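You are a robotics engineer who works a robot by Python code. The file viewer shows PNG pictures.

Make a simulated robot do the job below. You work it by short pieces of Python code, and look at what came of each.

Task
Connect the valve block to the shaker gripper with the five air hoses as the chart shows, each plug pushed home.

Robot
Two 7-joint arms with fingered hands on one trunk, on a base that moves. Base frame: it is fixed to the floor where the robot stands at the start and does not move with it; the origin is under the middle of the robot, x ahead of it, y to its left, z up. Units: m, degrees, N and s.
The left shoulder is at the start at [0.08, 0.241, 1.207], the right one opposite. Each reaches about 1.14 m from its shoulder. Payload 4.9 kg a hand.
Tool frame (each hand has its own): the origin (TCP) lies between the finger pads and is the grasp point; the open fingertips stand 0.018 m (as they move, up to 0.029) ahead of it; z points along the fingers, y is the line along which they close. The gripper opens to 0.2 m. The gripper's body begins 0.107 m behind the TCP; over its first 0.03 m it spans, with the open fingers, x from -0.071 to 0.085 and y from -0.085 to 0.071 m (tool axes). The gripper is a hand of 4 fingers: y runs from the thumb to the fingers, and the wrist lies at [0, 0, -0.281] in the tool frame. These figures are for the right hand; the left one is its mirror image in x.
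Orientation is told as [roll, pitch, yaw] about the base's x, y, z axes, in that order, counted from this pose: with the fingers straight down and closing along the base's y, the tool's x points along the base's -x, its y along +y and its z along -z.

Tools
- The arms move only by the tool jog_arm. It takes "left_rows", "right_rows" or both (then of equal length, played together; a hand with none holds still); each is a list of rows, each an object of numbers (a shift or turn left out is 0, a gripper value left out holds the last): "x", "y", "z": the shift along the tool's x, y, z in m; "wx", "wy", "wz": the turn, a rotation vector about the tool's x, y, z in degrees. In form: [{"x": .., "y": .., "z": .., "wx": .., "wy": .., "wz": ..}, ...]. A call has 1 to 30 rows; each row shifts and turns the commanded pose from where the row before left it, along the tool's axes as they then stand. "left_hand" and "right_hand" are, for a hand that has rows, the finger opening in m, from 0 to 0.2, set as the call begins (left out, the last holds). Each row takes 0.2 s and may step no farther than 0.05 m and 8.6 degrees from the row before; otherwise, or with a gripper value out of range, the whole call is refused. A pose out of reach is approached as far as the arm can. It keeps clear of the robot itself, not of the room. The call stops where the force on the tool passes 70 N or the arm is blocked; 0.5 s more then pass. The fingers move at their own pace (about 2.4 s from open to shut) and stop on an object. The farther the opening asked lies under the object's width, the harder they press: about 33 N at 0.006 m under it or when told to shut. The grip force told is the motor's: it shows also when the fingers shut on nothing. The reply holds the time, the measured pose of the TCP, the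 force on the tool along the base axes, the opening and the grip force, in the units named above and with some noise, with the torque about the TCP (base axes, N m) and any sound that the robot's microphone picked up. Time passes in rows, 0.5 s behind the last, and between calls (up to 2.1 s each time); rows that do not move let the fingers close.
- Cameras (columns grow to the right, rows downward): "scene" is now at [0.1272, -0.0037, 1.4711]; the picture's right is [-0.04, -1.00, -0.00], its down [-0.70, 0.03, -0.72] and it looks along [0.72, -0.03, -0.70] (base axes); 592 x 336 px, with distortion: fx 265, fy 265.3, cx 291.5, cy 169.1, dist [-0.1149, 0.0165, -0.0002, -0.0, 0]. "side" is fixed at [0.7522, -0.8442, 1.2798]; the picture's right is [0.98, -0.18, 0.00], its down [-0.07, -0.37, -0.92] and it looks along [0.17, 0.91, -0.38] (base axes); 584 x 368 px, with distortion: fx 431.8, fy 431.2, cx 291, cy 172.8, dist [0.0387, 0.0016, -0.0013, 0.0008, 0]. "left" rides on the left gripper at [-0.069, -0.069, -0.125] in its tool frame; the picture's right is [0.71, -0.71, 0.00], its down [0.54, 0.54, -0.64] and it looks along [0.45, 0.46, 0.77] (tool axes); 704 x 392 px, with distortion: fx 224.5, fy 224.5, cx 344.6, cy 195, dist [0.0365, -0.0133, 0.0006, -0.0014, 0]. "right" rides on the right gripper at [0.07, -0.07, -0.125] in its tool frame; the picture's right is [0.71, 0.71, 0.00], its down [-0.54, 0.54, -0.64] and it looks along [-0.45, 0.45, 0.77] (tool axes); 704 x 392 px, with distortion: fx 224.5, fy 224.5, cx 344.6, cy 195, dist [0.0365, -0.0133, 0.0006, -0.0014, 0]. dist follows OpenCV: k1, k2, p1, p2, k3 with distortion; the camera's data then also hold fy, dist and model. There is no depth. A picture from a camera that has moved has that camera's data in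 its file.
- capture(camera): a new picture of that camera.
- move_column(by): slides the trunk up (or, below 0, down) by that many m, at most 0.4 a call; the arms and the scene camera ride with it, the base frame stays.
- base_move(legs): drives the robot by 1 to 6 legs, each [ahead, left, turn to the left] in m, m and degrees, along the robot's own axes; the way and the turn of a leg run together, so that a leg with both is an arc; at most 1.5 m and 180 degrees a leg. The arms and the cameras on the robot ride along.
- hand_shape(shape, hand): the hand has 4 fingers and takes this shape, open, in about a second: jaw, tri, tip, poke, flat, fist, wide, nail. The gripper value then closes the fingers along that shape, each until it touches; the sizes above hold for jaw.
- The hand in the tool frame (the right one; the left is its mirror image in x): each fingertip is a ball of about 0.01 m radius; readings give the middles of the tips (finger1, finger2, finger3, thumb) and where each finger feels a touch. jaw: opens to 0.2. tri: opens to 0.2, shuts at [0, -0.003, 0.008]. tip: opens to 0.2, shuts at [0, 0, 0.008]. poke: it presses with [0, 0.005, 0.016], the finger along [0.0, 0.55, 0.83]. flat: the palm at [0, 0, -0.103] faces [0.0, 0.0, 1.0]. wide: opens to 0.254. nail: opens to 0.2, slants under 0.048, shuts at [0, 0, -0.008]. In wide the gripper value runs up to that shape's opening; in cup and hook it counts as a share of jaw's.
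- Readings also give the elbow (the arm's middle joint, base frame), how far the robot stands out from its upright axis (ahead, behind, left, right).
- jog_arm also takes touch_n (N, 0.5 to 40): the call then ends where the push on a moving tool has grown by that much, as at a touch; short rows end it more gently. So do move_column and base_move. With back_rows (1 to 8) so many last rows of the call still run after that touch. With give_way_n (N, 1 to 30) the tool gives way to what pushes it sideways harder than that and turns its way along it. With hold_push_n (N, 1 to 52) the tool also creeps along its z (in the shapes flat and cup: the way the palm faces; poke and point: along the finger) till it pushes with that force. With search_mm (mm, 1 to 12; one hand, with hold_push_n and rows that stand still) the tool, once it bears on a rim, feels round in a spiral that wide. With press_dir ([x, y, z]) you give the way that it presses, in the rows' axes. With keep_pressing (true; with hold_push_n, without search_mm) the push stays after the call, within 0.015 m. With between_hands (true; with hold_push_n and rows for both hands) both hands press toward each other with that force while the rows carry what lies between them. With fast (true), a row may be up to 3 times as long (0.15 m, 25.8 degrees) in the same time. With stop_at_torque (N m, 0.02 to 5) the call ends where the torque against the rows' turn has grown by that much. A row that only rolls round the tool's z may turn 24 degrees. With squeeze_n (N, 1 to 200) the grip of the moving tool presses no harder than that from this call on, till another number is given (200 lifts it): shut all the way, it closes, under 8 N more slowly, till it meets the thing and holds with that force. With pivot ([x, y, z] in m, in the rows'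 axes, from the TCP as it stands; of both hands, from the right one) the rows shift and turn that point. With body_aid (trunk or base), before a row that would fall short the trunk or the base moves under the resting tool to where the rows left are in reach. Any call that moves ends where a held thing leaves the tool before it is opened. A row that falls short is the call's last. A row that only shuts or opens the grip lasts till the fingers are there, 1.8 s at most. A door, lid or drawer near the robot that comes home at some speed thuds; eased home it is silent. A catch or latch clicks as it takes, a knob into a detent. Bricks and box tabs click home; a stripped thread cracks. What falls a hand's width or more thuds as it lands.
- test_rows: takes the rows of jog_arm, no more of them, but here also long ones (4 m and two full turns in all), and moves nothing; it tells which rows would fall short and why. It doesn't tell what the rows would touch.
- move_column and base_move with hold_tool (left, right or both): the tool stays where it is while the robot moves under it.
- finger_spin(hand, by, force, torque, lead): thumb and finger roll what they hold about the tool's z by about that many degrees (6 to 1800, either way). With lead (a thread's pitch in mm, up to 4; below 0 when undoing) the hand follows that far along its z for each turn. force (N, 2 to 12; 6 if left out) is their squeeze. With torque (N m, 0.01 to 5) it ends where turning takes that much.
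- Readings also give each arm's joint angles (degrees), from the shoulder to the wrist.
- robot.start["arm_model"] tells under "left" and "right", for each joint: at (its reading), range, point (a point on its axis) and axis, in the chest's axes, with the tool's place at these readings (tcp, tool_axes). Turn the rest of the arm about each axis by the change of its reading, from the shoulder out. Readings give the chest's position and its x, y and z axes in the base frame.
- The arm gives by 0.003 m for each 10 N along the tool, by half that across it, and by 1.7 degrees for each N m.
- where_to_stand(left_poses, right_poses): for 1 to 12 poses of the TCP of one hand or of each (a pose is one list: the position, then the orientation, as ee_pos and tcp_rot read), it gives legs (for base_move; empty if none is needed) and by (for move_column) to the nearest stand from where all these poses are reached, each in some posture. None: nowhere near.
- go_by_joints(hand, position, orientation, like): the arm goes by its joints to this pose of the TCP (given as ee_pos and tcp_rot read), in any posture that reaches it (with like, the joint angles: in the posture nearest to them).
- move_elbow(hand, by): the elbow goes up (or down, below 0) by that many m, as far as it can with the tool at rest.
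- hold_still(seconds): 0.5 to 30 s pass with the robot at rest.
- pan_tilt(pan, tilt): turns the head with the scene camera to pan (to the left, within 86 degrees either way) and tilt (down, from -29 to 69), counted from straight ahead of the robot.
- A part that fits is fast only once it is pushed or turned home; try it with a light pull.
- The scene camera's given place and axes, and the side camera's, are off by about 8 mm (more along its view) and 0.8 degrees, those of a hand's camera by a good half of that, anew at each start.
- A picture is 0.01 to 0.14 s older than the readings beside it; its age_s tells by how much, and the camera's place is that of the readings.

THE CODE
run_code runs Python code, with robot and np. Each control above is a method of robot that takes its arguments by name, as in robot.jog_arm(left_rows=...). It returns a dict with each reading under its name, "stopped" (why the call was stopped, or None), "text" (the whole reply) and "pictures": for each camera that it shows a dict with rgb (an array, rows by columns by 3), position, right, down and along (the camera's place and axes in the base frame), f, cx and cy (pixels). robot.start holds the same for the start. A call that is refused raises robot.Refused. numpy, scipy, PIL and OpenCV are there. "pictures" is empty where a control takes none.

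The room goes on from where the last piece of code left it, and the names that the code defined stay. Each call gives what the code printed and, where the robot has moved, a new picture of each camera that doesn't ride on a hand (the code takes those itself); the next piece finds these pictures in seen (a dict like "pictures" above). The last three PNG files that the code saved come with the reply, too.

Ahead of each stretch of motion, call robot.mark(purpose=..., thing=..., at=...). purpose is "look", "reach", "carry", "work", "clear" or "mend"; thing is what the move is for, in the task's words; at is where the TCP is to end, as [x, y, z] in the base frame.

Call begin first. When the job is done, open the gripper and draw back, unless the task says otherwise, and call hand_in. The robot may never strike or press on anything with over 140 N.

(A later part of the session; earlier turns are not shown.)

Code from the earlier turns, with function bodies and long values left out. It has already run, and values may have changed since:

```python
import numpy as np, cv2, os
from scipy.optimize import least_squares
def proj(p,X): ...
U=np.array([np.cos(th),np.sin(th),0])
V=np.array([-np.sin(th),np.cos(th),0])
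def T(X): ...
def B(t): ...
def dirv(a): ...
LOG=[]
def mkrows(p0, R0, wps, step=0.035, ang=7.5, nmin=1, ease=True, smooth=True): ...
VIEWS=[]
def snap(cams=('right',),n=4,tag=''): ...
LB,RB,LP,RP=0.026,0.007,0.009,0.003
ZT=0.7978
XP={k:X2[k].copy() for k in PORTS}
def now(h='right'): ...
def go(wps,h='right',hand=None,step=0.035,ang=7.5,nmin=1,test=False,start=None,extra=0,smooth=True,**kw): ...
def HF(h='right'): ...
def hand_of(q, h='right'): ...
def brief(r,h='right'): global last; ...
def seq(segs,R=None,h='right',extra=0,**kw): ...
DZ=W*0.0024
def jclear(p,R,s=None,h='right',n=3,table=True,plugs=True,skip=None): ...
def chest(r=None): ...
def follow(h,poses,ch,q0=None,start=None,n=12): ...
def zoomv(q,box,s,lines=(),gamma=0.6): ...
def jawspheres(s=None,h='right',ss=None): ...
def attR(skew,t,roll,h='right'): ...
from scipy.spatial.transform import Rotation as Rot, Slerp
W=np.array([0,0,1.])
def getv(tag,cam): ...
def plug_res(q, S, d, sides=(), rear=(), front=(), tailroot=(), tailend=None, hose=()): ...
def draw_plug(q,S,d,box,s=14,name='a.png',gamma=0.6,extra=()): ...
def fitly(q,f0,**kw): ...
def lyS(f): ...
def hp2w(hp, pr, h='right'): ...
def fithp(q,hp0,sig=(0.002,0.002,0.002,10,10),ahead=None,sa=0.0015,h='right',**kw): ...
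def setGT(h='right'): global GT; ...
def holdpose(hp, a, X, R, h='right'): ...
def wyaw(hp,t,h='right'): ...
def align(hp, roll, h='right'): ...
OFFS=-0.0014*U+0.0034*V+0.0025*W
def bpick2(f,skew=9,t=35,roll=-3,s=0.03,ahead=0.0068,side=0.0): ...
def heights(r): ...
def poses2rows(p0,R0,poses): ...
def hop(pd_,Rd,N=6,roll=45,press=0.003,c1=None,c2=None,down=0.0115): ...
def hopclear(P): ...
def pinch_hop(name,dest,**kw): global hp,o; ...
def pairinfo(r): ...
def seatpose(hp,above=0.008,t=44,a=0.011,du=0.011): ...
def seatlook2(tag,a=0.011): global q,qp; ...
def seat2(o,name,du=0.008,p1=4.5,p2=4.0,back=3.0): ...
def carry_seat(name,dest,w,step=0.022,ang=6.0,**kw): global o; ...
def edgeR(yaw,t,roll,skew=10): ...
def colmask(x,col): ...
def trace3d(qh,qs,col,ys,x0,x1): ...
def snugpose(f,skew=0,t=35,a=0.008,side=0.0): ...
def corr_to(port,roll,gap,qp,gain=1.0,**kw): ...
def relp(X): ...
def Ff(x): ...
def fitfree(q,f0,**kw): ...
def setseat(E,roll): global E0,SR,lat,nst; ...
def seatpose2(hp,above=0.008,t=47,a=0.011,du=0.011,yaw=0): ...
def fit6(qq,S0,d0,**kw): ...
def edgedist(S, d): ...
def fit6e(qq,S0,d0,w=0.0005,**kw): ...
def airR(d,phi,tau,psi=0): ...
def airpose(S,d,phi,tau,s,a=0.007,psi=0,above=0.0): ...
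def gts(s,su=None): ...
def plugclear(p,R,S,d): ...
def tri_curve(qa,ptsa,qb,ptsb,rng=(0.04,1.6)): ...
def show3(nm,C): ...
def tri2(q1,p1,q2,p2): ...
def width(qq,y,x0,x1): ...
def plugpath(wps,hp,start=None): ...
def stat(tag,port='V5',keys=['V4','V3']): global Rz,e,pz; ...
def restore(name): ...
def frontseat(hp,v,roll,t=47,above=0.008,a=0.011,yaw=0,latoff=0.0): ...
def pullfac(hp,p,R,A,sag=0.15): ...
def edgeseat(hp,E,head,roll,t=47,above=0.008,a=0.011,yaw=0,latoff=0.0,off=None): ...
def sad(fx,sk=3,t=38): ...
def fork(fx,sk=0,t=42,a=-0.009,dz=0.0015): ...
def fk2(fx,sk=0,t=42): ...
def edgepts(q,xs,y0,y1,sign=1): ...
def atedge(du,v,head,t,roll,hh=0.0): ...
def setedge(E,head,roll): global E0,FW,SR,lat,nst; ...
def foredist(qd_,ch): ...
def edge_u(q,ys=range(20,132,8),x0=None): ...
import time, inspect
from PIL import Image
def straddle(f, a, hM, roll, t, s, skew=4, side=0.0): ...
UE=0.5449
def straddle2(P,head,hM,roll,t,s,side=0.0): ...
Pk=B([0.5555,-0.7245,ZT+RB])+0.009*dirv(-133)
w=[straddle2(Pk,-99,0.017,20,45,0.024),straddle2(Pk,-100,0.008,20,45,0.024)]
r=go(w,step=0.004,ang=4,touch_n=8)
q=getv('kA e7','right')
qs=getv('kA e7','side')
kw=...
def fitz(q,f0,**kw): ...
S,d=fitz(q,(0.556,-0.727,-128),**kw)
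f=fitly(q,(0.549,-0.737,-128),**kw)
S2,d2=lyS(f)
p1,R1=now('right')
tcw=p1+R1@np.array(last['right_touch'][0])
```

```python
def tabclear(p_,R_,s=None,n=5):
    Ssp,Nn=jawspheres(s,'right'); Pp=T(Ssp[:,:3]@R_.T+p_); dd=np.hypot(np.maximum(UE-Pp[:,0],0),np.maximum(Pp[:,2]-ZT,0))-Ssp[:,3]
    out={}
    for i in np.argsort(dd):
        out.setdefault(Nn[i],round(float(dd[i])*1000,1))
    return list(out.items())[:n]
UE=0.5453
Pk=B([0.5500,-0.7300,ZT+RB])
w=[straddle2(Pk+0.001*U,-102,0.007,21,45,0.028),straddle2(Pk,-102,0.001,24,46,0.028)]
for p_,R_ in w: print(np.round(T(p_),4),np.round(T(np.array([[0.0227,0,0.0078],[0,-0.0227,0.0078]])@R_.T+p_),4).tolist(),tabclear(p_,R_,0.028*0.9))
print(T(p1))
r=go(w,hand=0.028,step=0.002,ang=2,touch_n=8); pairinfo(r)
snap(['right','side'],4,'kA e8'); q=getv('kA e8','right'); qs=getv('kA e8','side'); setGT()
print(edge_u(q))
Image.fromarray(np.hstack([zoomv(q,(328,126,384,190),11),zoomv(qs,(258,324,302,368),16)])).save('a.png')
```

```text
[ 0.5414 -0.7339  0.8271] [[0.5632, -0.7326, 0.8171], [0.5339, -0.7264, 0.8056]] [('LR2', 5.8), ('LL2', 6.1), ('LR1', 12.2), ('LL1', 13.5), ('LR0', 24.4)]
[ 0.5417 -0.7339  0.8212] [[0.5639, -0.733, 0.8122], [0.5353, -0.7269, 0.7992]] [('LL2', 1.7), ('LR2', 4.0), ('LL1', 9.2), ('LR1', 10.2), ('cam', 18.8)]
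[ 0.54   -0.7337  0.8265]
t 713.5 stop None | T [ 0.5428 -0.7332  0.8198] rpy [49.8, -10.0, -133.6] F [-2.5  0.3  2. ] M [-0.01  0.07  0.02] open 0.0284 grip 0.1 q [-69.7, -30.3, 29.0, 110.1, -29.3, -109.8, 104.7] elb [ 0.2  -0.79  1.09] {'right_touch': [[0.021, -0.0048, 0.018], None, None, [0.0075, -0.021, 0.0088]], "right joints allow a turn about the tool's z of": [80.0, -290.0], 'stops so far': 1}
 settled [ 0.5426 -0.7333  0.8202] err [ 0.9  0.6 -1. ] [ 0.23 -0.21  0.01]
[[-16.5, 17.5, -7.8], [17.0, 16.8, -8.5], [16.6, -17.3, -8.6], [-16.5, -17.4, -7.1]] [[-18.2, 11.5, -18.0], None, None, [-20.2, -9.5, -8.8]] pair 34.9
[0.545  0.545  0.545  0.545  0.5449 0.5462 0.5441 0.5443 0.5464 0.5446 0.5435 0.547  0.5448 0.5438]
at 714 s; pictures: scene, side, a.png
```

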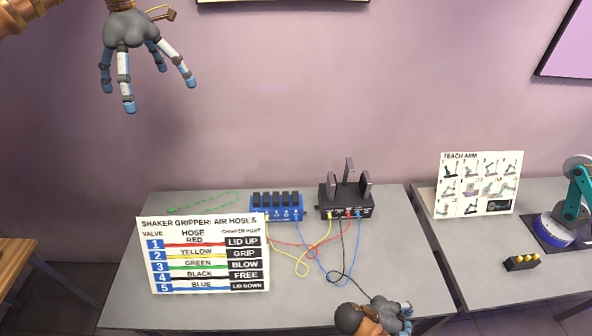

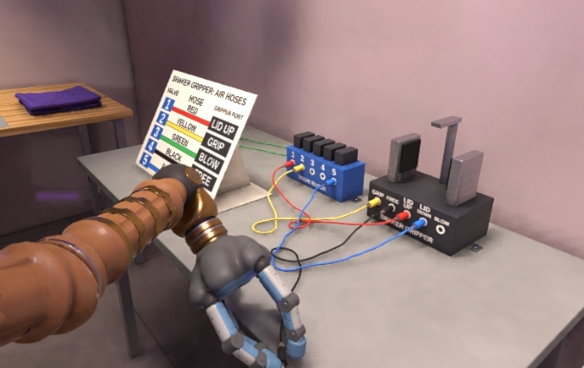

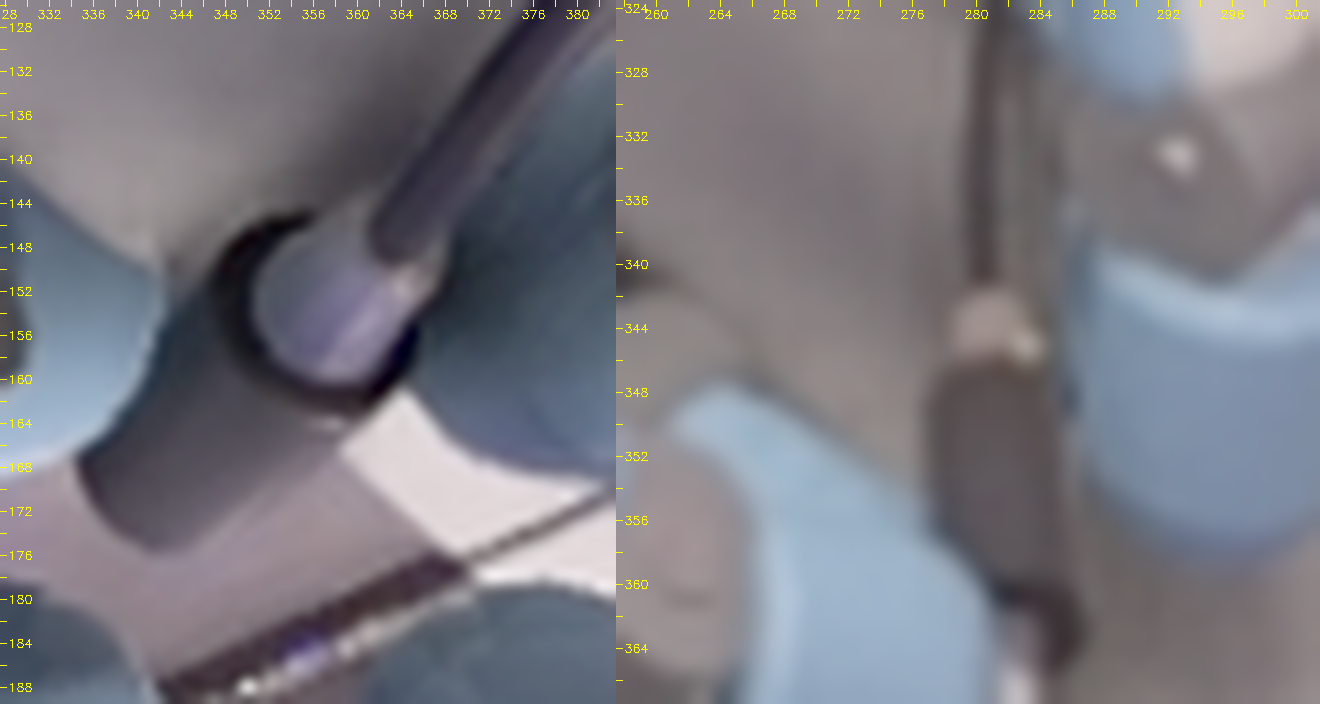

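```python
kw=dict(rear=[(346.8,153),(348.5,158.5),(353,162),(358,163.2),(363,161.3),(365.5,156.5),(349,147),(354,144.6)],sides=[(349,174),(356,168.5),(343,154.5)],tailroot=[(350.5,153),(352.5,158),(356,160.2),(360,160),(363,157.5)],front=[(334.7,169),(337,173.5),(341,175.8)],tailend=(364.3,147))
f=fitly(q,(0.549,-0.737,-128),**kw); S2,d2=lyS(f); print(T(S2))
Sz,dz_=fitz(q,(0.556,-0.727,-128),**kw)
p1,R1=now('right')
def tipsrel(S_,d_):
    p1,R1=now('right')
    for t_,c_ in zip(last['right_fingertips'],last.get('right_touch',[None]*4) or [None]*4):
        w_=p1+R1@np.array(t_)-S_; s_='  tip along %.1f left %.1f up %.1f'%(1000*w_@d_,1000*w_@np.cross(W,d_),1000*w_[2])
        if c_ is not None:
            w_=p1+R1@np.array(c_)-S_; s_+=' | touch along %.1f radial %.1f at %s'%(1000*w_@d_,1000*np.linalg.norm(w_-(w_@d_)*d_),np.round(T(w_+S_),4))
        print(s_)
tipsrel(S2,d2)
draw_plug(q,S2,d2,(328,126,384,190),s=11)
draw_plug(qs,S2-B([0.003,0.004,0]),d2,(262,328,310,368),s=14,name='b.png',extra=[np.array(proj(qs,np.array([p1+R1@np.array(t_)-B([0.003,0.004,0])+0.001*dirv(a_) for a_ in range(0,361,60)]))).reshape(-1,2) for t_ in last['right_fingertips']])
```

```text
fit [   0.5473   -0.7337 -126.2937] res [-0.12  0.08 -0.94  0.28  0.43 -0.27 -0.62 -0.72 -0.34 -0.07 -0.12 -0.22  0.26  0.18 -0.27 -0.04 -0.1  -0.28  0.08 -0.16 -0.11]
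[ 0.555  -0.7232  0.8048]
S [ 0.5548 -0.7262  0.8041] yaw -127.0 pitch 0.9 [-0.25  0.13 -0.66  0.37  0.57 -0.08 -0.41 -0.47 -0.03  0.09  0.19 -0.14  0.21  0.03 -0.24  0.04  0.02 -0.11  0.31 -0.39 -0.2  -0.17  0.16]
  tip along 0.5 left 14.5 up 6.8 | touch along 7.0 radial 15.4 at [ 0.563  -0.7378  0.8015]
  tip along 26.5 left 14.9 up 27.9
  tip along 39.1 left -13.4 up 13.7
  tip along 13.2 left -15.0 up -7.1 | touch along 8.4 radial 10.5 at [ 0.5439 -0.7256  0.7975]
at 714 s; pictures: a.png, b.png
```

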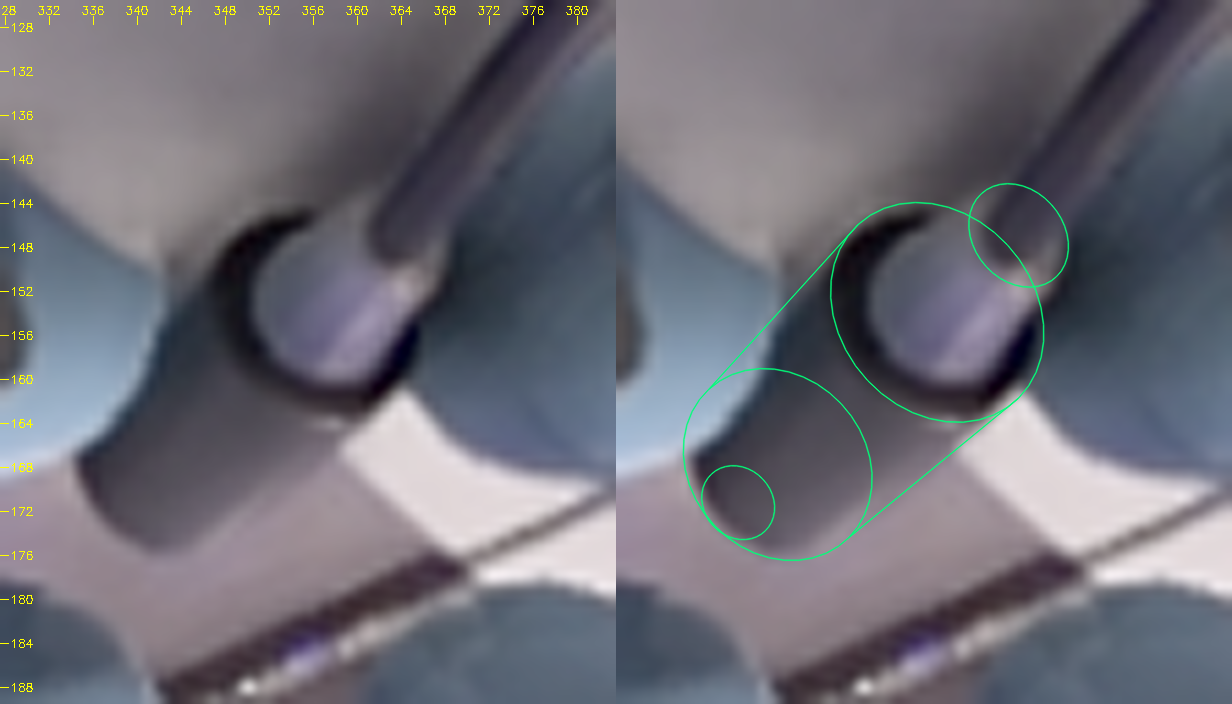

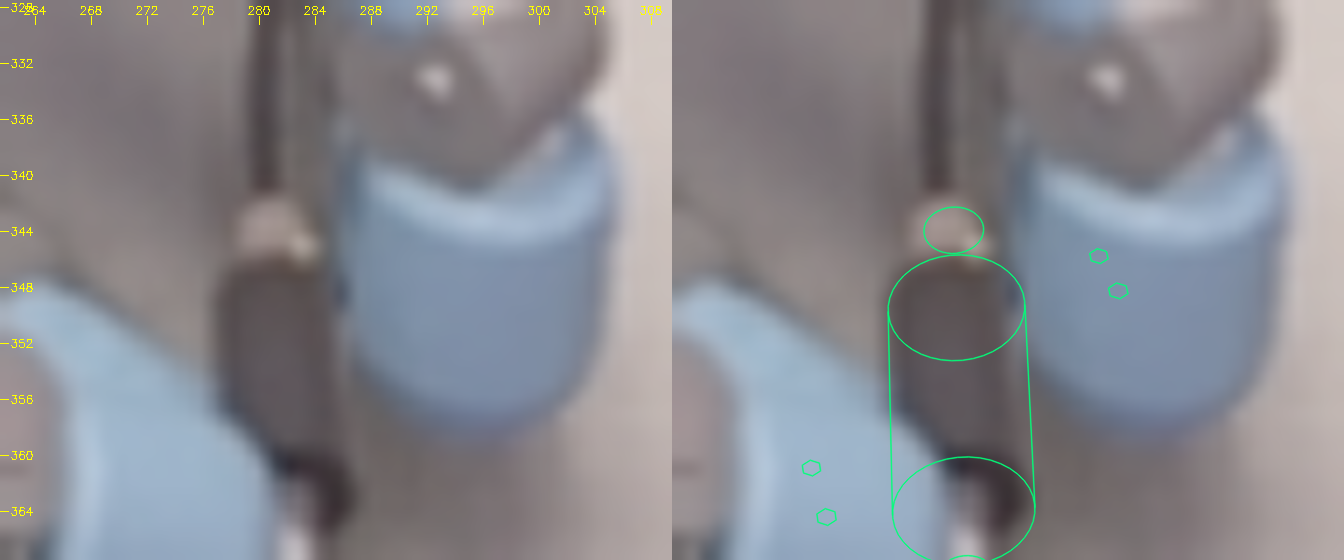

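```python
p1,R1=now('right'); tp=np.array(last['right_fingertips']); Mw=p1+R1@(tp[0]+tp[3])/2
Rz=Rot.from_rotvec(W*np.radians(-7)).as_matrix(); w1=(Mw+Rz@(p1-Mw)+B([-0.0025,0,-0.0003]),Rz@R1)
print(tabclear(p1,R1,None),tabclear(*w1,None))
r=go([w1],step=0.002,ang=2.5,touch_n=8); pairinfo(r)
r=seq([((-1,0,-1.5),2),((0,0,0),3)],right_hand=0.0125,squeeze_n=7); pairinfo(r)
snap(['right','side'],4,'kA e9'); q=getv('kA e9','right'); qs=getv('kA e9','side'); setGT()
Image.fromarray(np.hstack([zoomv(q,(328,126,384,190),11),zoomv(qs,(258,324,302,368),16)])).save('a.png')
```

```text
[('LR2', -0.1), ('LL2', 3.5), ('LR1', 6.7), ('LL1', 10.0), ('cam', 18.6)] [('LR2', 1.8), ('LL2', 3.2), ('LR1', 6.2), ('LL1', 9.7), ('LR0', 13.4)]
t 714.7 stop None | T [ 0.5402 -0.7329  0.8202] rpy [49.6, -10.1, -140.5] F [-0.  -0.2  0.7] M [-0.07 -0.04  0.  ] open 0.0279 grip 0.1 q [-67.6, -26.7, 30.9, 108.0, -29.4, -112.9, 105.6] elb [ 0.2  -0.76  1.08] {'right_touch': [[0.0212, -0.0045, 0.0186], None, None, None], "right joints allow a turn about the tool's z of": [80.0, -280.0], 'stops so far': 1}
 settled [ 0.541  -0.7327  0.8212] err [ 1.5 -0.5  1.3] [0.01 0.26 0.14]
[[-16.9, 16.3, -7.5], [17.0, 16.8, -8.5], [16.6, -17.3, -8.6], [-16.5, -17.4, -7.1]] [[-18.2, 11.8, -18.6], None, None, None] pair 33.7
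t 716.0 T [ 0.539  -0.7323  0.8187] [49.6, -10.2, -140.5] F [-0.1  0.1  0.1] M [-0.01 -0.04  0.01] open 0.0221 grip 6.0 stop None heard None
   touch [[13.0, -3.8, 4.4], [-0.5, 5.6, 7.8], [-8.2, -0.7, 6.2], [2.9, -12.2, 5.2]] tips [[19.2, 0.8, 7.8], [-0.1, 14.0, 4.7], [-15.5, 1.0, 5.0], [0.1, -20.0, 7.2]]
   > stops so far: 1
[[-13.0, 14.1, -7.8], [10.0, 9.8, -4.7], [11.7, -10.3, -5.0], [-14.2, -14.1, -7.2]] [[-11.9, 6.5, -4.4], [4.3, 3.6, -7.8], [5.3, -6.3, -6.2], [-10.7, -6.6, -5.2]] pair 28.2
at 716 s; pictures: scene, side, a.png
```

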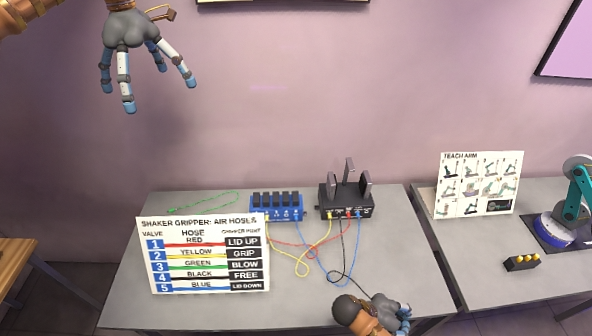

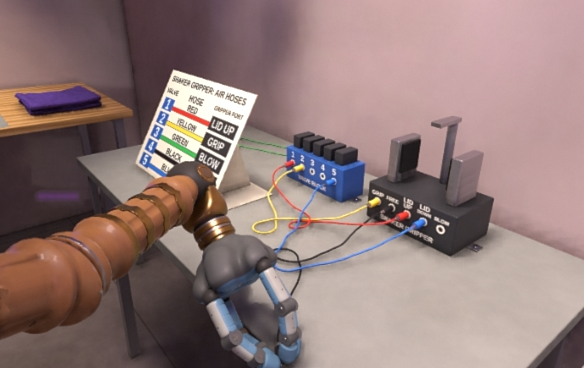

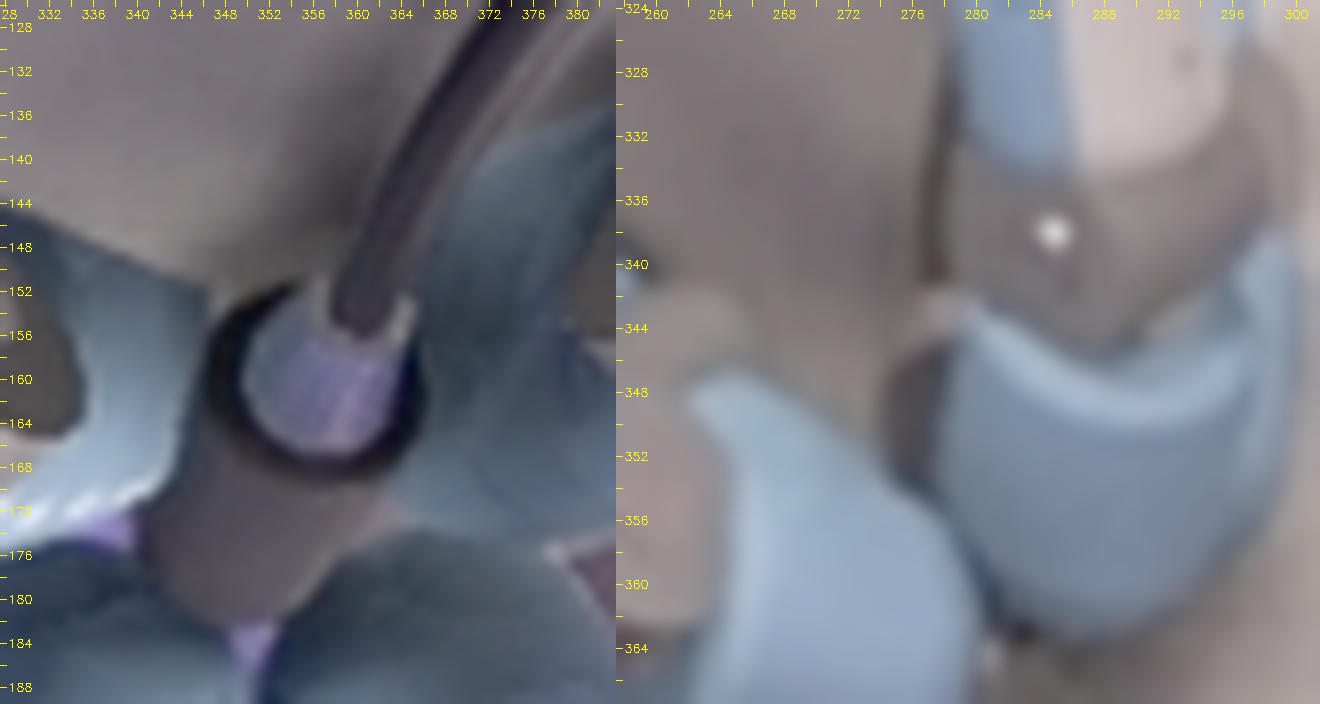

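```python
print(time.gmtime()[3:6], last['time_s'], len(LOG), VIEWS[-1]['tag'])
c=robot.capture(camera='right'); print(c['text'][:600])
snap(['right'],4,'kA e10'); q=getv('kA e10','right')
kw=dict(rear=[(346,159),(348,165),(352,168.3),(357,169.4),(363,167.3),(366.2,161.5),(349,153),(353,151)],sides=[(359,175.5)],tailroot=[(349.5,160),(351.7,165),(356,166.8),(361,165.5),(363,161)],front=[(340.5,174),(343,179),(348,182),(352,181.8)],tailend=(360.6,153))
hp=fithp(q,np.array([-0.017,0.004,-0.002,-10,-46]),sig=(0.003,0.003,0.003,15,10),**kw)
S,d=hp2w(hp,hand_of(q)); print(T(S)); tipsrel(S,d)
draw_plug(q,S,d,(328,126,384,190),s=11)
```

```text
(13, 19, 11) 716.0 375 kA e9
taken
hp [-17.6   2.7  -2.9 -11.6 -34. ] sd [0.9 0.1 1.5 0.6 0.6] | pinch ahead of shoulder 6.3, axis below tip line -1.5 | world yaw -122.3 pitch 6.1 rms 0.22
[ 0.5503 -0.7256  0.8059]
  tip along 4.5 left 11.7 up 4.5 | touch along 4.8 radial 5.1 at [ 0.5508 -0.7312  0.8102]
  tip along 22.2 left 3.8 up 19.8 | touch along 20.4 radial 9.5 at [ 0.5403 -0.7421  0.8174]
  tip along 27.1 left -14.0 up 12.6 | touch along 21.9 radial 11.6 at [ 0.5312 -0.7385  0.8151]
  tip along 8.0 left -13.3 up -7.3 | touch along 8.5 radial 8.2 at [ 0.5389 -0.7286  0.8052]
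at 716 s; pictures: a.png
```

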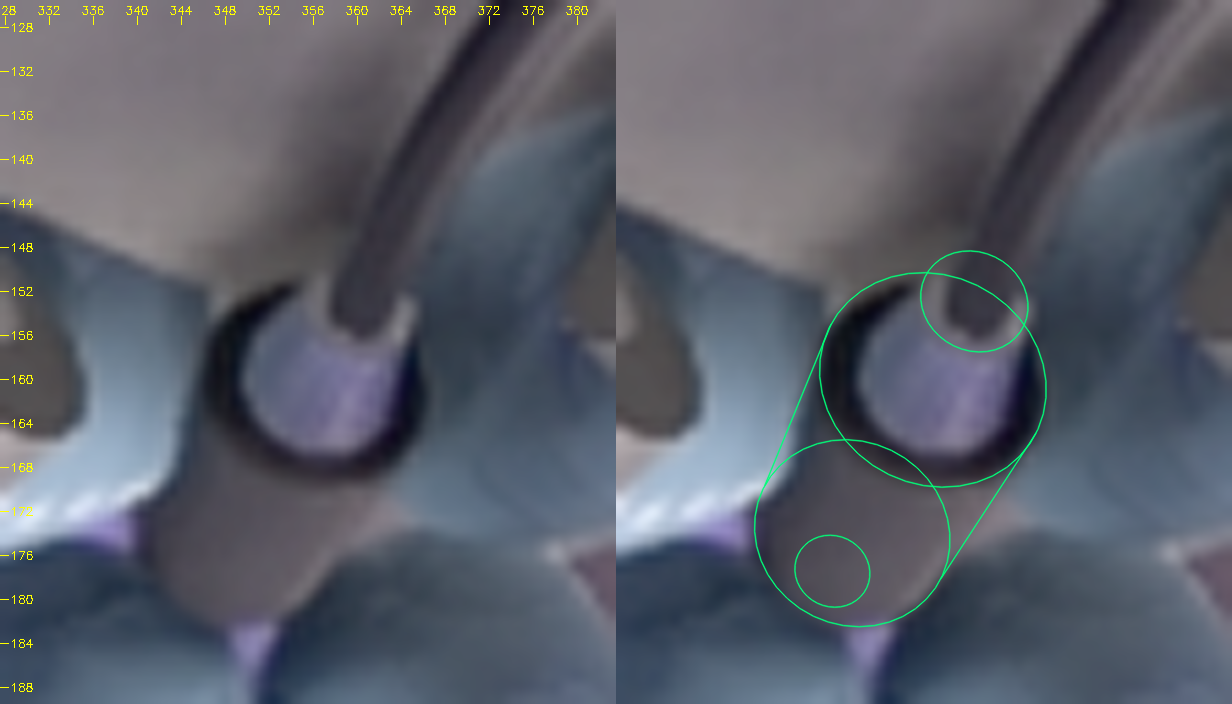

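```python
r=seq([((-0.5,0,-1.0),2),((0,0,0),3)],right_hand=0.008,squeeze_n=18); pairinfo(r)
snap(['right'],4,'kA e11'); q=getv('kA e11','right'); setGT()
Image.fromarray(zoomv(q,(328,130,384,190),14)).save('a.png')
```

```text
t 717.5 T [ 0.5379 -0.7322  0.8165] [49.6, -10.2, -140.5] F [ 0.1 -0.2  0.4] M [ 0.    0.02 -0.01] open 0.0219 grip 18.4 stop None heard None
   touch [[11.0, -1.7, 3.7], [-0.3, 3.5, 5.9], [-6.4, -1.6, 4.0], [2.1, -11.0, 5.1]] tips [[15.2, 1.5, 5.6], [0.5, 10.0, 3.1], [-12.9, -0.9, 4.7], [-0.8, -17.6, 6.4]]
   > stops so far: 1
[[-9.7, 11.8, -5.6], [6.7, 7.4, -3.1], [8.5, -9.8, -4.7], [-11.9, -13.0, -6.4]] [[-9.0, 6.6, -3.7], [2.7, 2.3, -5.9], [3.4, -5.7, -4.0], [-9.3, -6.3, -5.1]] pair 24.9
at 718 s; pictures: scene, side, a.png
```

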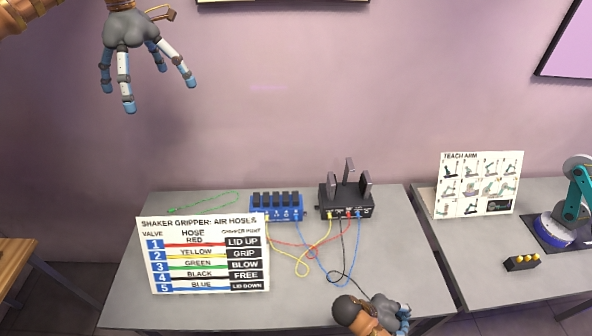

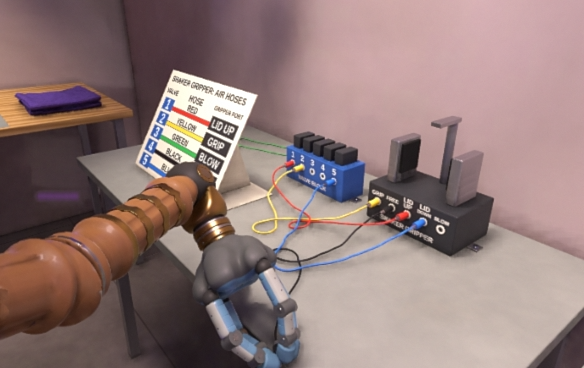

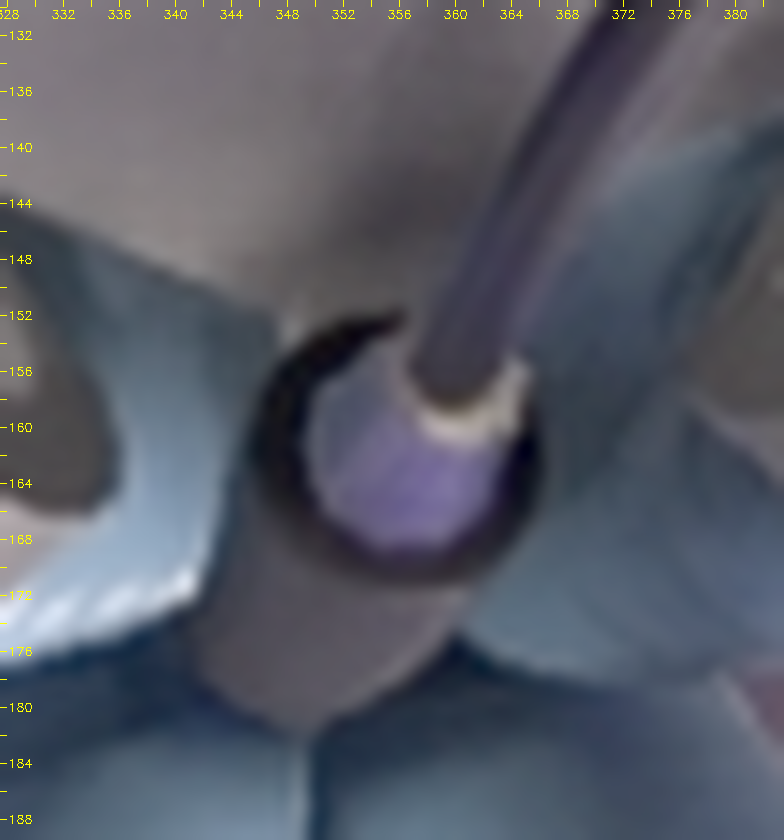

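```python
kw=dict(rear=[(345.6,161),(347.5,166.5),(351.5,170.2),(357,171.4),(363,169.3),(366.3,163),(348,155),(352.5,152.3),(356,151.5)],sides=[(358.5,175.5)],tailroot=[(349.3,161.5),(351.3,166.6),(356,168.7),(361,167),(363.2,162.5)],front=[(341.3,175),(343.5,179),(348,181.8),(351.5,181.2)],tailend=(360.3,155.8))
hp=fithp(q,hp,sig=(0.002,0.002,0.002,15,10),**kw)
S,d=hp2w(hp,hand_of(q)); print(T(S)); tipsrel(S,d)
draw_plug(q,S,d,(328,126,384,190),s=11)
for ro in (10,16,22,28,34):
    Rv=align(hp,ro)
    for gap in (0.004,-0.003,-0.006):
        pv,_=holdpose(hp,LB+LP,XP['V4']+OFFS-gap*U,Rv); print(ro,gap,jclear(pv,Rv,None,n=4))
o=snap(['scene','side'],4,'kA e11b')
Image.fromarray(np.hstack([zoomv(o['scene'],(240,180,420,336),4,gamma=0.8),zoomv(o['side'],(230,170,438,326),4,gamma=0.8)])).save('b.png')
print(OFFS,DZ)
```

```text
hp [-18.1   2.5  -0.1 -11.6 -38.5] sd [0.8 0.1 1.3 0.7 0.5] | pinch ahead of shoulder 9.7, axis below tip line 0.0 | world yaw -119.9 pitch 2.4 rms 0.25
[ 0.5495 -0.7227  0.807 ]
  tip along 8.4 left 9.4 up 5.8 | touch along 8.6 radial 6.2 at [ 0.5486 -0.7318  0.8123]
  tip along 20.1 left 1.9 up 16.3 | touch along 19.6 radial 9.1 at [ 0.5391 -0.7388  0.8168]
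  tip along 25.2 left -13.1 up 9.5 | touch along 20.2 radial 11.7 at [ 0.5319 -0.7354  0.8153]
  tip along 11.1 left -12.2 up -6.2 | touch along 11.2 radial 7.3 at [ 0.5377 -0.7289  0.806 ]
10 0.004 [(1.0, 'valve', 'UR1'), (3.9, 'plugV5', 'LR1'), (15.1, 'sol5', 'UR1'), (19.0, 'sol4', 'UR1')]
10 -0.003 [(-6.0, 'valve', 'UR1'), (-0.6, 'plugV5', 'LR1'), (8.1, 'sol5', 'UR1'), (13.3, 'sol4', 'UR1')]
10 -0.006 [(-9.0, 'valve', 'UR1'), (-2.3, 'plugV5', 'LR1'), (5.1, 'sol5', 'UR1'), (11.1, 'sol4', 'UR1')]
16 0.004 [(1.0, 'valve', 'UR1'), (4.7, 'plugV5', 'LR1'), (15.3, 'sol5', 'UR1'), (21.4, 'sol4', 'UR1')]
16 -0.003 [(-6.0, 'valve', 'UR1'), (0.1, 'plugV5', 'LR1'), (8.3, 'sol5', 'UR1'), (16.3, 'sol4', 'UR1')]
16 -0.006 [(-9.0, 'valve', 'UR1'), (-1.8, 'plugV5', 'LR1'), (5.3, 'sol5', 'UR1'), (13.4, 'sol4', 'UL1')]
22 0.004 [(1.0, 'valve', 'UR1'), (6.0, 'plugV5', 'LR1'), (15.6, 'sol5', 'UR1'), (23.0, 'sol4', 'UL1')]
22 -0.003 [(-6.0, 'valve', 'UR1'), (1.7, 'plugV5', 'LR1'), (8.6, 'sol5', 'UR1'), (16.1, 'sol4', 'UL1')]
22 -0.006 [(-9.0, 'valve', 'UR1'), (-0.2, 'plugV5', 'LR1'), (5.6, 'sol5', 'UR1'), (13.1, 'sol4', 'UL1')]
28 0.004 [(1.0, 'valve', 'UR1'), (3.9, 'plugV5', 'UR1'), (16.3, 'sol5', 'UR1'), (23.0, 'sol4', 'UL1')]
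28 -0.003 [(-6.0, 'valve', 'UR1'), (3.9, 'plugV5', 'UR1'), (9.4, 'sol5', 'UR1'), (16.0, 'sol4', 'UL1')]
28 -0.006 [(-9.0, 'valve', 'UR1'), (2.2, 'plugV5', 'LR1'), (6.6, 'sol5', 'UR1'), (13.0, 'sol4', 'UL1')]
34 0.004 [(-0.2, 'plugV5', 'UR1'), (1.0, 'valve', 'UR1'), (18.5, 'sol5', 'UR1'), (23.0, 'sol4', 'UL1')]
34 -0.003 [(-6.0, 'valve', 'UR1'), (-0.2, 'plugV5', 'UR1'), (12.4, 'sol5', 'UR1'), (16.0, 'sol4', 'UL1')]
34 -0.006 [(-9.0, 'valve', 'UR1'), (-0.2, 'plugV5', 'UR1'), (10.0, 'sol5', 'UR1'), (13.0, 'sol4', 'UL1')]
[-0.0028  0.0023  0.0025] [0.     0.     0.0024]
at 718 s; pictures: a.png, b.png
```

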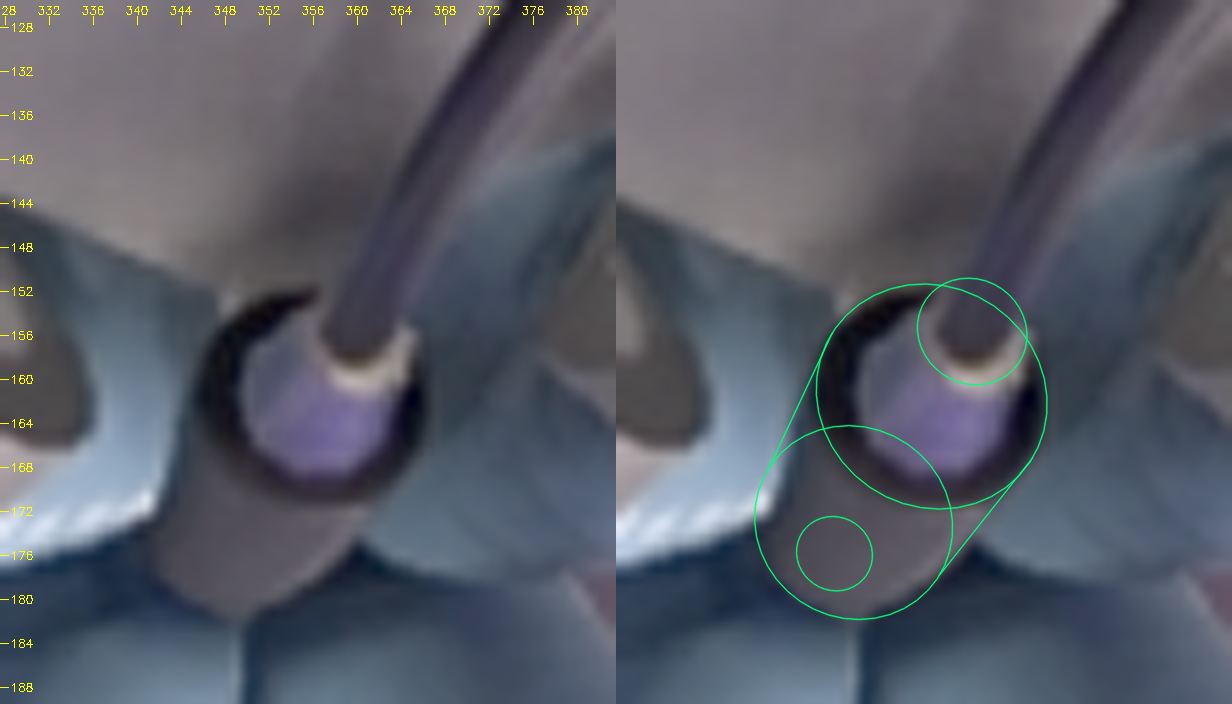

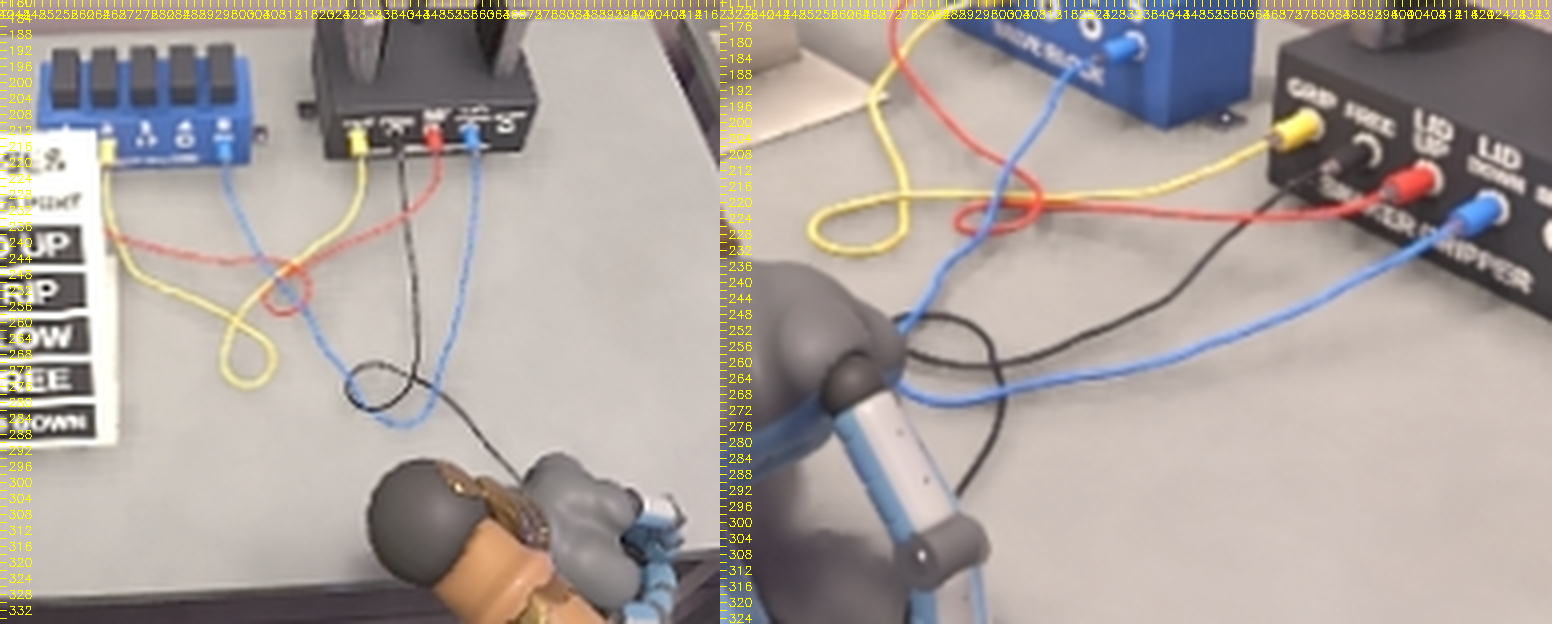

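```python
hp=fithp(q,hp,sig=(0.002,0.002,0.002,15,10),ahead=0.008,sa=0.0007,**kw)
S,d=hp2w(hp,hand_of(q)); print(T(S))
def edgeR(head,t,roll): return Rot.from_rotvec(W*np.radians(head)).as_matrix()@attR(-wyaw(hp,t)[0],t,roll)
p1,R1=now('right'); print(tabclear(p1,R1,None,7))
for head,t,roll in [(-100,52,30),(-92,52,30),(-88,52,33),(-85,52,33),(-92,52,38),(-92,55,33)]:
    R=edgeR(head,t,roll); S_,d_=hp2w(hp,(np.zeros(3),R))
    pe=holdpose(hp,0.0,B([UE+0.002,-0.724,ZT+RB]),R)
    print(head,t,roll,'plug yaw %.1f pitch %.1f'%(np.degrees(np.arctan2(d_@V,d_@U)),np.degrees(np.arcsin(d_[2]))),tabclear(*pe,None,7),follow('right',[pe],chest(last))[-1])
```

```text
hp [-17.3   2.5  -1.3 -11.7 -38.2] sd [0.4 0.1 0.6 0.7 0.5] | pinch ahead of shoulder 8.4, axis below tip line 0.4 | world yaw -120.1 pitch 2.6 rms 0.26
[ 0.5492 -0.7241  0.8067]
[('LR2', 2.1), ('LL2', 4.7), ('LR1', 6.4), ('LL1', 10.5), ('LR0', 14.4), ('UL2', 15.5), ('cam', 16.1)]
-100 52 30 plug yaw -106.6 pitch 11.3 [('cam', -15.2), ('strut', -3.4), ('LR2', 2.1), ('LL2', 4.8), ('LL1', 8.4), ('LR1', 11.3), ('UR2', 15.6)] (np.float64(0.1), 2, [-79, -32, 25, 104, -37, -112, 111], [(120, 'table', 'fore'), (272, 'chart', 'fore')], array([ 0.22, -0.8 ,  1.1 ]))
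-92 52 30 plug yaw -98.6 pitch 11.3 [('LR2', 0.9), ('cam', 4.5), ('LL2', 4.8), ('LL1', 8.4), ('LR1', 12.6), ('UR2', 13.8), ('UL2', 15.9)] (np.float64(0.1), 3, [-85, -38, 23, 106, -35, -110, 114], [(136, 'table', 'fore'), (302, 'chart', 'fore')], array([ 0.24, -0.84,  1.12]))
-88 52 33 plug yaw -95.2 pitch 10.9 [('LR2', -0.2), ('LL2', 5.2), ('LL1', 9.2), ('LR1', 12.3), ('UR2', 12.6), ('cam', 15.0), ('UL2', 15.7)] (np.float64(0.1), 3, [-87, -40, 20, 107, -37, -108, 118], [(145, 'table', 'fore'), (320, 'chart', 'fore')], array([ 0.25, -0.86,  1.13]))
-85 52 33 plug yaw -92.2 pitch 10.9 [('LR2', -0.7), ('LL2', 5.2), ('LL1', 9.2), ('UR2', 11.9), ('LR1', 12.6), ('UL2', 15.7), ('LL0', 20.7)] (np.float64(0.2), 3, [-89, -42, 19, 107, -37, -107, 118], [(152, 'table', 'fore'), (332, 'chart', 'fore')], array([ 0.25, -0.87,  1.14]))
-92 52 38 plug yaw -100.1 pitch 10.2 [('LR2', -0.1), ('cam', 3.4), ('LL2', 5.8), ('LR1', 10.4), ('LL1', 10.4), ('UR2', 13.0), ('strut', 14.8)] (np.float64(0.0), 3, [-85, -38, 20, 104, -40, -110, 122], [(134, 'table', 'fore'), (307, 'chart', 'fore')], array([ 0.24, -0.84,  1.12]))
-92 55 33 plug yaw -100.9 pitch 13.4 [('cam', -0.3), ('LR2', 0.7), ('LL2', 5.6), ('LL1', 8.7), ('strut', 10.5), ('LR1', 11.5), ('UR2', 14.4)] (np.float64(0.1), 3, [-83, -36, 22, 103, -40, -111, 115], [(124, 'table', 'fore'), (291, 'chart', 'fore')], array([ 0.24, -0.83,  1.11]))
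at 718 s; pictures: none, as the robot has not moved
```

```python
wa=holdpose(hp,0.0,B([UE+0.002,-0.7225,ZT+RB+0.005]),edgeR(-98,42,28))
wb=holdpose(hp,0.0,B([UE+0.001,-0.7215,ZT+RB+0.004]),edgeR(-88,47,31))
wc=holdpose(hp,0.0,B([UE+0.0005,-0.7210,ZT+RB+0.002]),edgeR(-87,52,33))
w=[wa,wb,wc]
p_,R_=p1.copy(),R1.copy()
for w_ in mkrows(p1,R1,w,0.004,4):
    p_=p_+R_@np.array([w_['x'],w_['y'],w_['z']]); R_=R_@Rot.from_rotvec([w_['wx'],w_['wy'],w_['wz']],degrees=True).as_matrix(); print(tabclear(p_,R_,None,4))
go(w,step=0.004,ang=4,test=True)
```

```text
[('LR2', 2.1), ('LL2', 5.2), ('LR1', 7.0), ('LL1', 11.1)]
[('LR2', 2.2), ('LL2', 6.1), ('LR1', 8.1), ('LL1', 12.2)]
[('LR2', 2.3), ('LL2', 6.9), ('LR1', 9.2), ('LL1', 13.0)]
[('LR2', 2.4), ('LL2', 7.5), ('LR1', 10.4), ('LL1', 13.7)]
[('LR2', 2.5), ('LL2', 8.0), ('LR1', 11.5), ('LL1', 14.2)]
[('LR2', 2.5), ('LL2', 8.3), ('LR1', 12.6), ('LL1', 14.5)]
[('LR2', 2.3), ('LL2', 8.5), ('LR1', 13.3), ('LL1', 14.4)]
[('LR2', 1.9), ('LL2', 8.5), ('LR1', 13.8), ('LL1', 14.1)]
[('LR2', 1.5), ('LL2', 8.4), ('LL1', 13.5), ('LR1', 14.3)]
[('LR2', 1.3), ('LL2', 7.8), ('LL1', 12.1), ('LR1', 13.9)]
[('LR2', 1.4), ('LL2', 7.2), ('LL1', 11.2), ('LR1', 13.9)]
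11 every row is in reach
right fingertips at the last pose, as now bent (base frame): [[0.834, -0.376, 0.815], [0.828, -0.389, 0.826], [0.819, -0.402, 0.817], [0.818, -0.389, 0.799]]
at 718 s; pictures: scene, side
```

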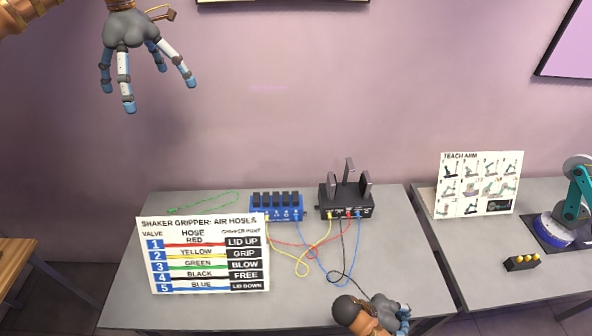

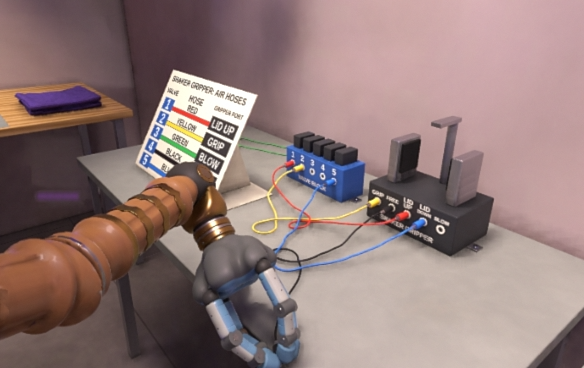

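```python
robot.mark(purpose='work',thing='second black hose plug, seated in the fingers on the table edge',at=wc[0].tolist())
r=go(w,step=0.004,ang=4,touch_n=8); pairinfo(r)
snap(['right'],4,'kA e12'); q=getv('kA e12','right'); setGT()
S,d=hp2w(hp,hand_of(q)); print(T(S)); print(edge_u(q))
draw_plug(q,S,d,(328,126,384,190),s=11,extra=[np.array(proj(q,np.array([B([UE,v_,ZT]) for v_ in np.linspace(-0.66,-0.80,30)]))).reshape(-1,2)])
```

```text
t 720.3 stop None | T [ 0.5374 -0.7326  0.8169] rpy [63.6, -7.0, -115.5] F [-0.9 -0.1  0.8] M [ 0.01 -0.02  0.  ] open 0.022 grip 18.1 q [-75.1, -38.1, 16.7, 107.4, -45.2, -103.0, 111.6] elb [ 0.2  -0.84  1.12] {'right_touch': [[0.012, -0.003, 0.0044], [-0.0012, 0.0034, 0.0065], [-0.0064, -0.0017, 0.0042], [0.003, -0.0118, 0.0052]], "right joints allow a turn about the tool's z of": [70.0, -110.0], 'stops so far': 1}
 settled [ 0.5362 -0.732   0.8189] err [-1.5 -0.7  0.4] [-0.15 -0.26 -0.29]
[[-11.5, 11.9, -6.6], [6.9, 6.9, -3.6], [9.3, -9.1, -5.6], [-11.9, -13.0, -6.4]] [[-10.6, 6.4, -4.4], [3.3, 1.6, -6.5], [3.3, -5.7, -4.2], [-10.5, -6.2, -5.2]] pair 24.9
[ 0.5444 -0.7218  0.8073]
[0.5428 0.5427 0.5427 0.5412 0.5498 0.542  0.5419 0.5425 0.5504 0.5375 0.5403 0.5389 0.5386 0.5388]
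at 720 s; pictures: scene, side, a.png
```

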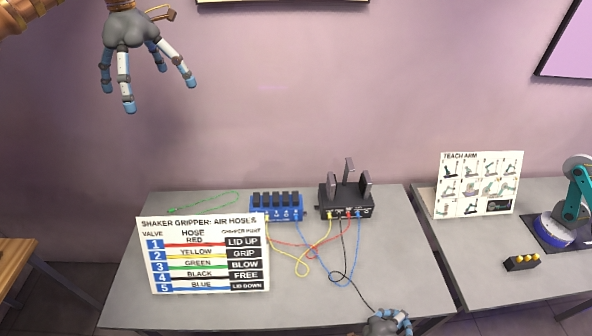

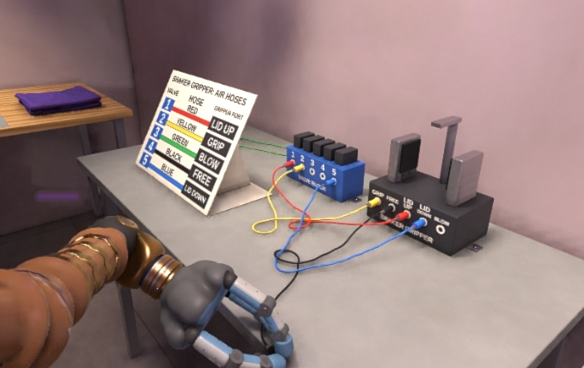

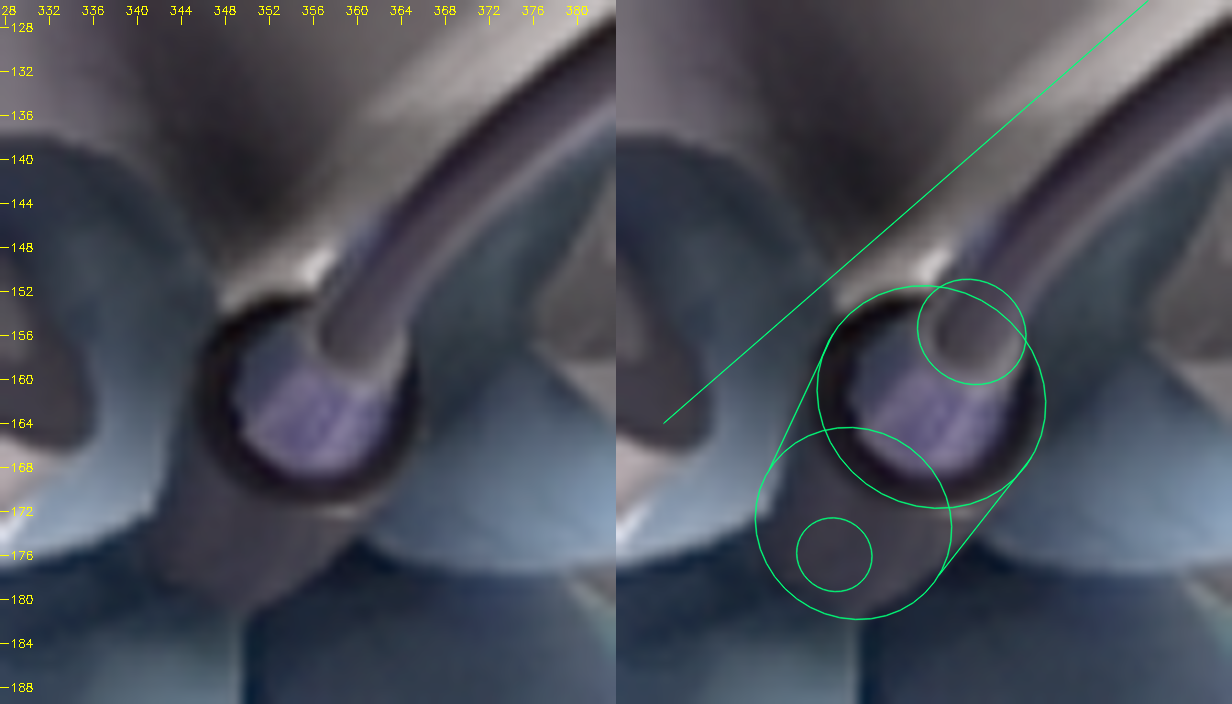

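```python
r=seq([((1.5,0,-5.5),4)],extra=2,touch_n=12); pairinfo(r)
snap(['right'],4,'kA e13'); q=getv('kA e13','right'); setGT()
S,d=hp2w(hp,hand_of(q)); print(T(S))
draw_plug(q,S,d,(328,126,384,190),s=11)
```

```text
t 721.7 T [ 0.5378 -0.7319  0.8144] [63.5, -7.3, -115.7] F [-5.1 -1.5  6.7] M [ 0.04  0.09 -0.06] open 0.0223 grip 18.1 stop None heard None
   touch [[11.1, -2.0, 3.9], [-1.1, 4.4, 5.5], [-7.1, -1.9, 4.8], [3.1, -12.5, 8.7]] tips [[16.5, 0.3, 6.6], [0.3, 11.4, 2.8], [-13.0, 0.2, 5.6], [-0.8, -17.6, 6.4]]
   > stops so far: 1
[[-11.5, 11.9, -6.6], [7.8, 8.3, -2.8], [9.3, -9.1, -5.6], [-11.9, -13.0, -6.4]] [[-9.3, 6.4, -3.9], [3.9, 2.3, -5.5], [3.7, -6.4, -4.8], [-11.0, -6.6, -8.7]] pair 24.9
[ 0.5462 -0.7221  0.8038]
at 722 s; pictures: scene, side, a.png
```

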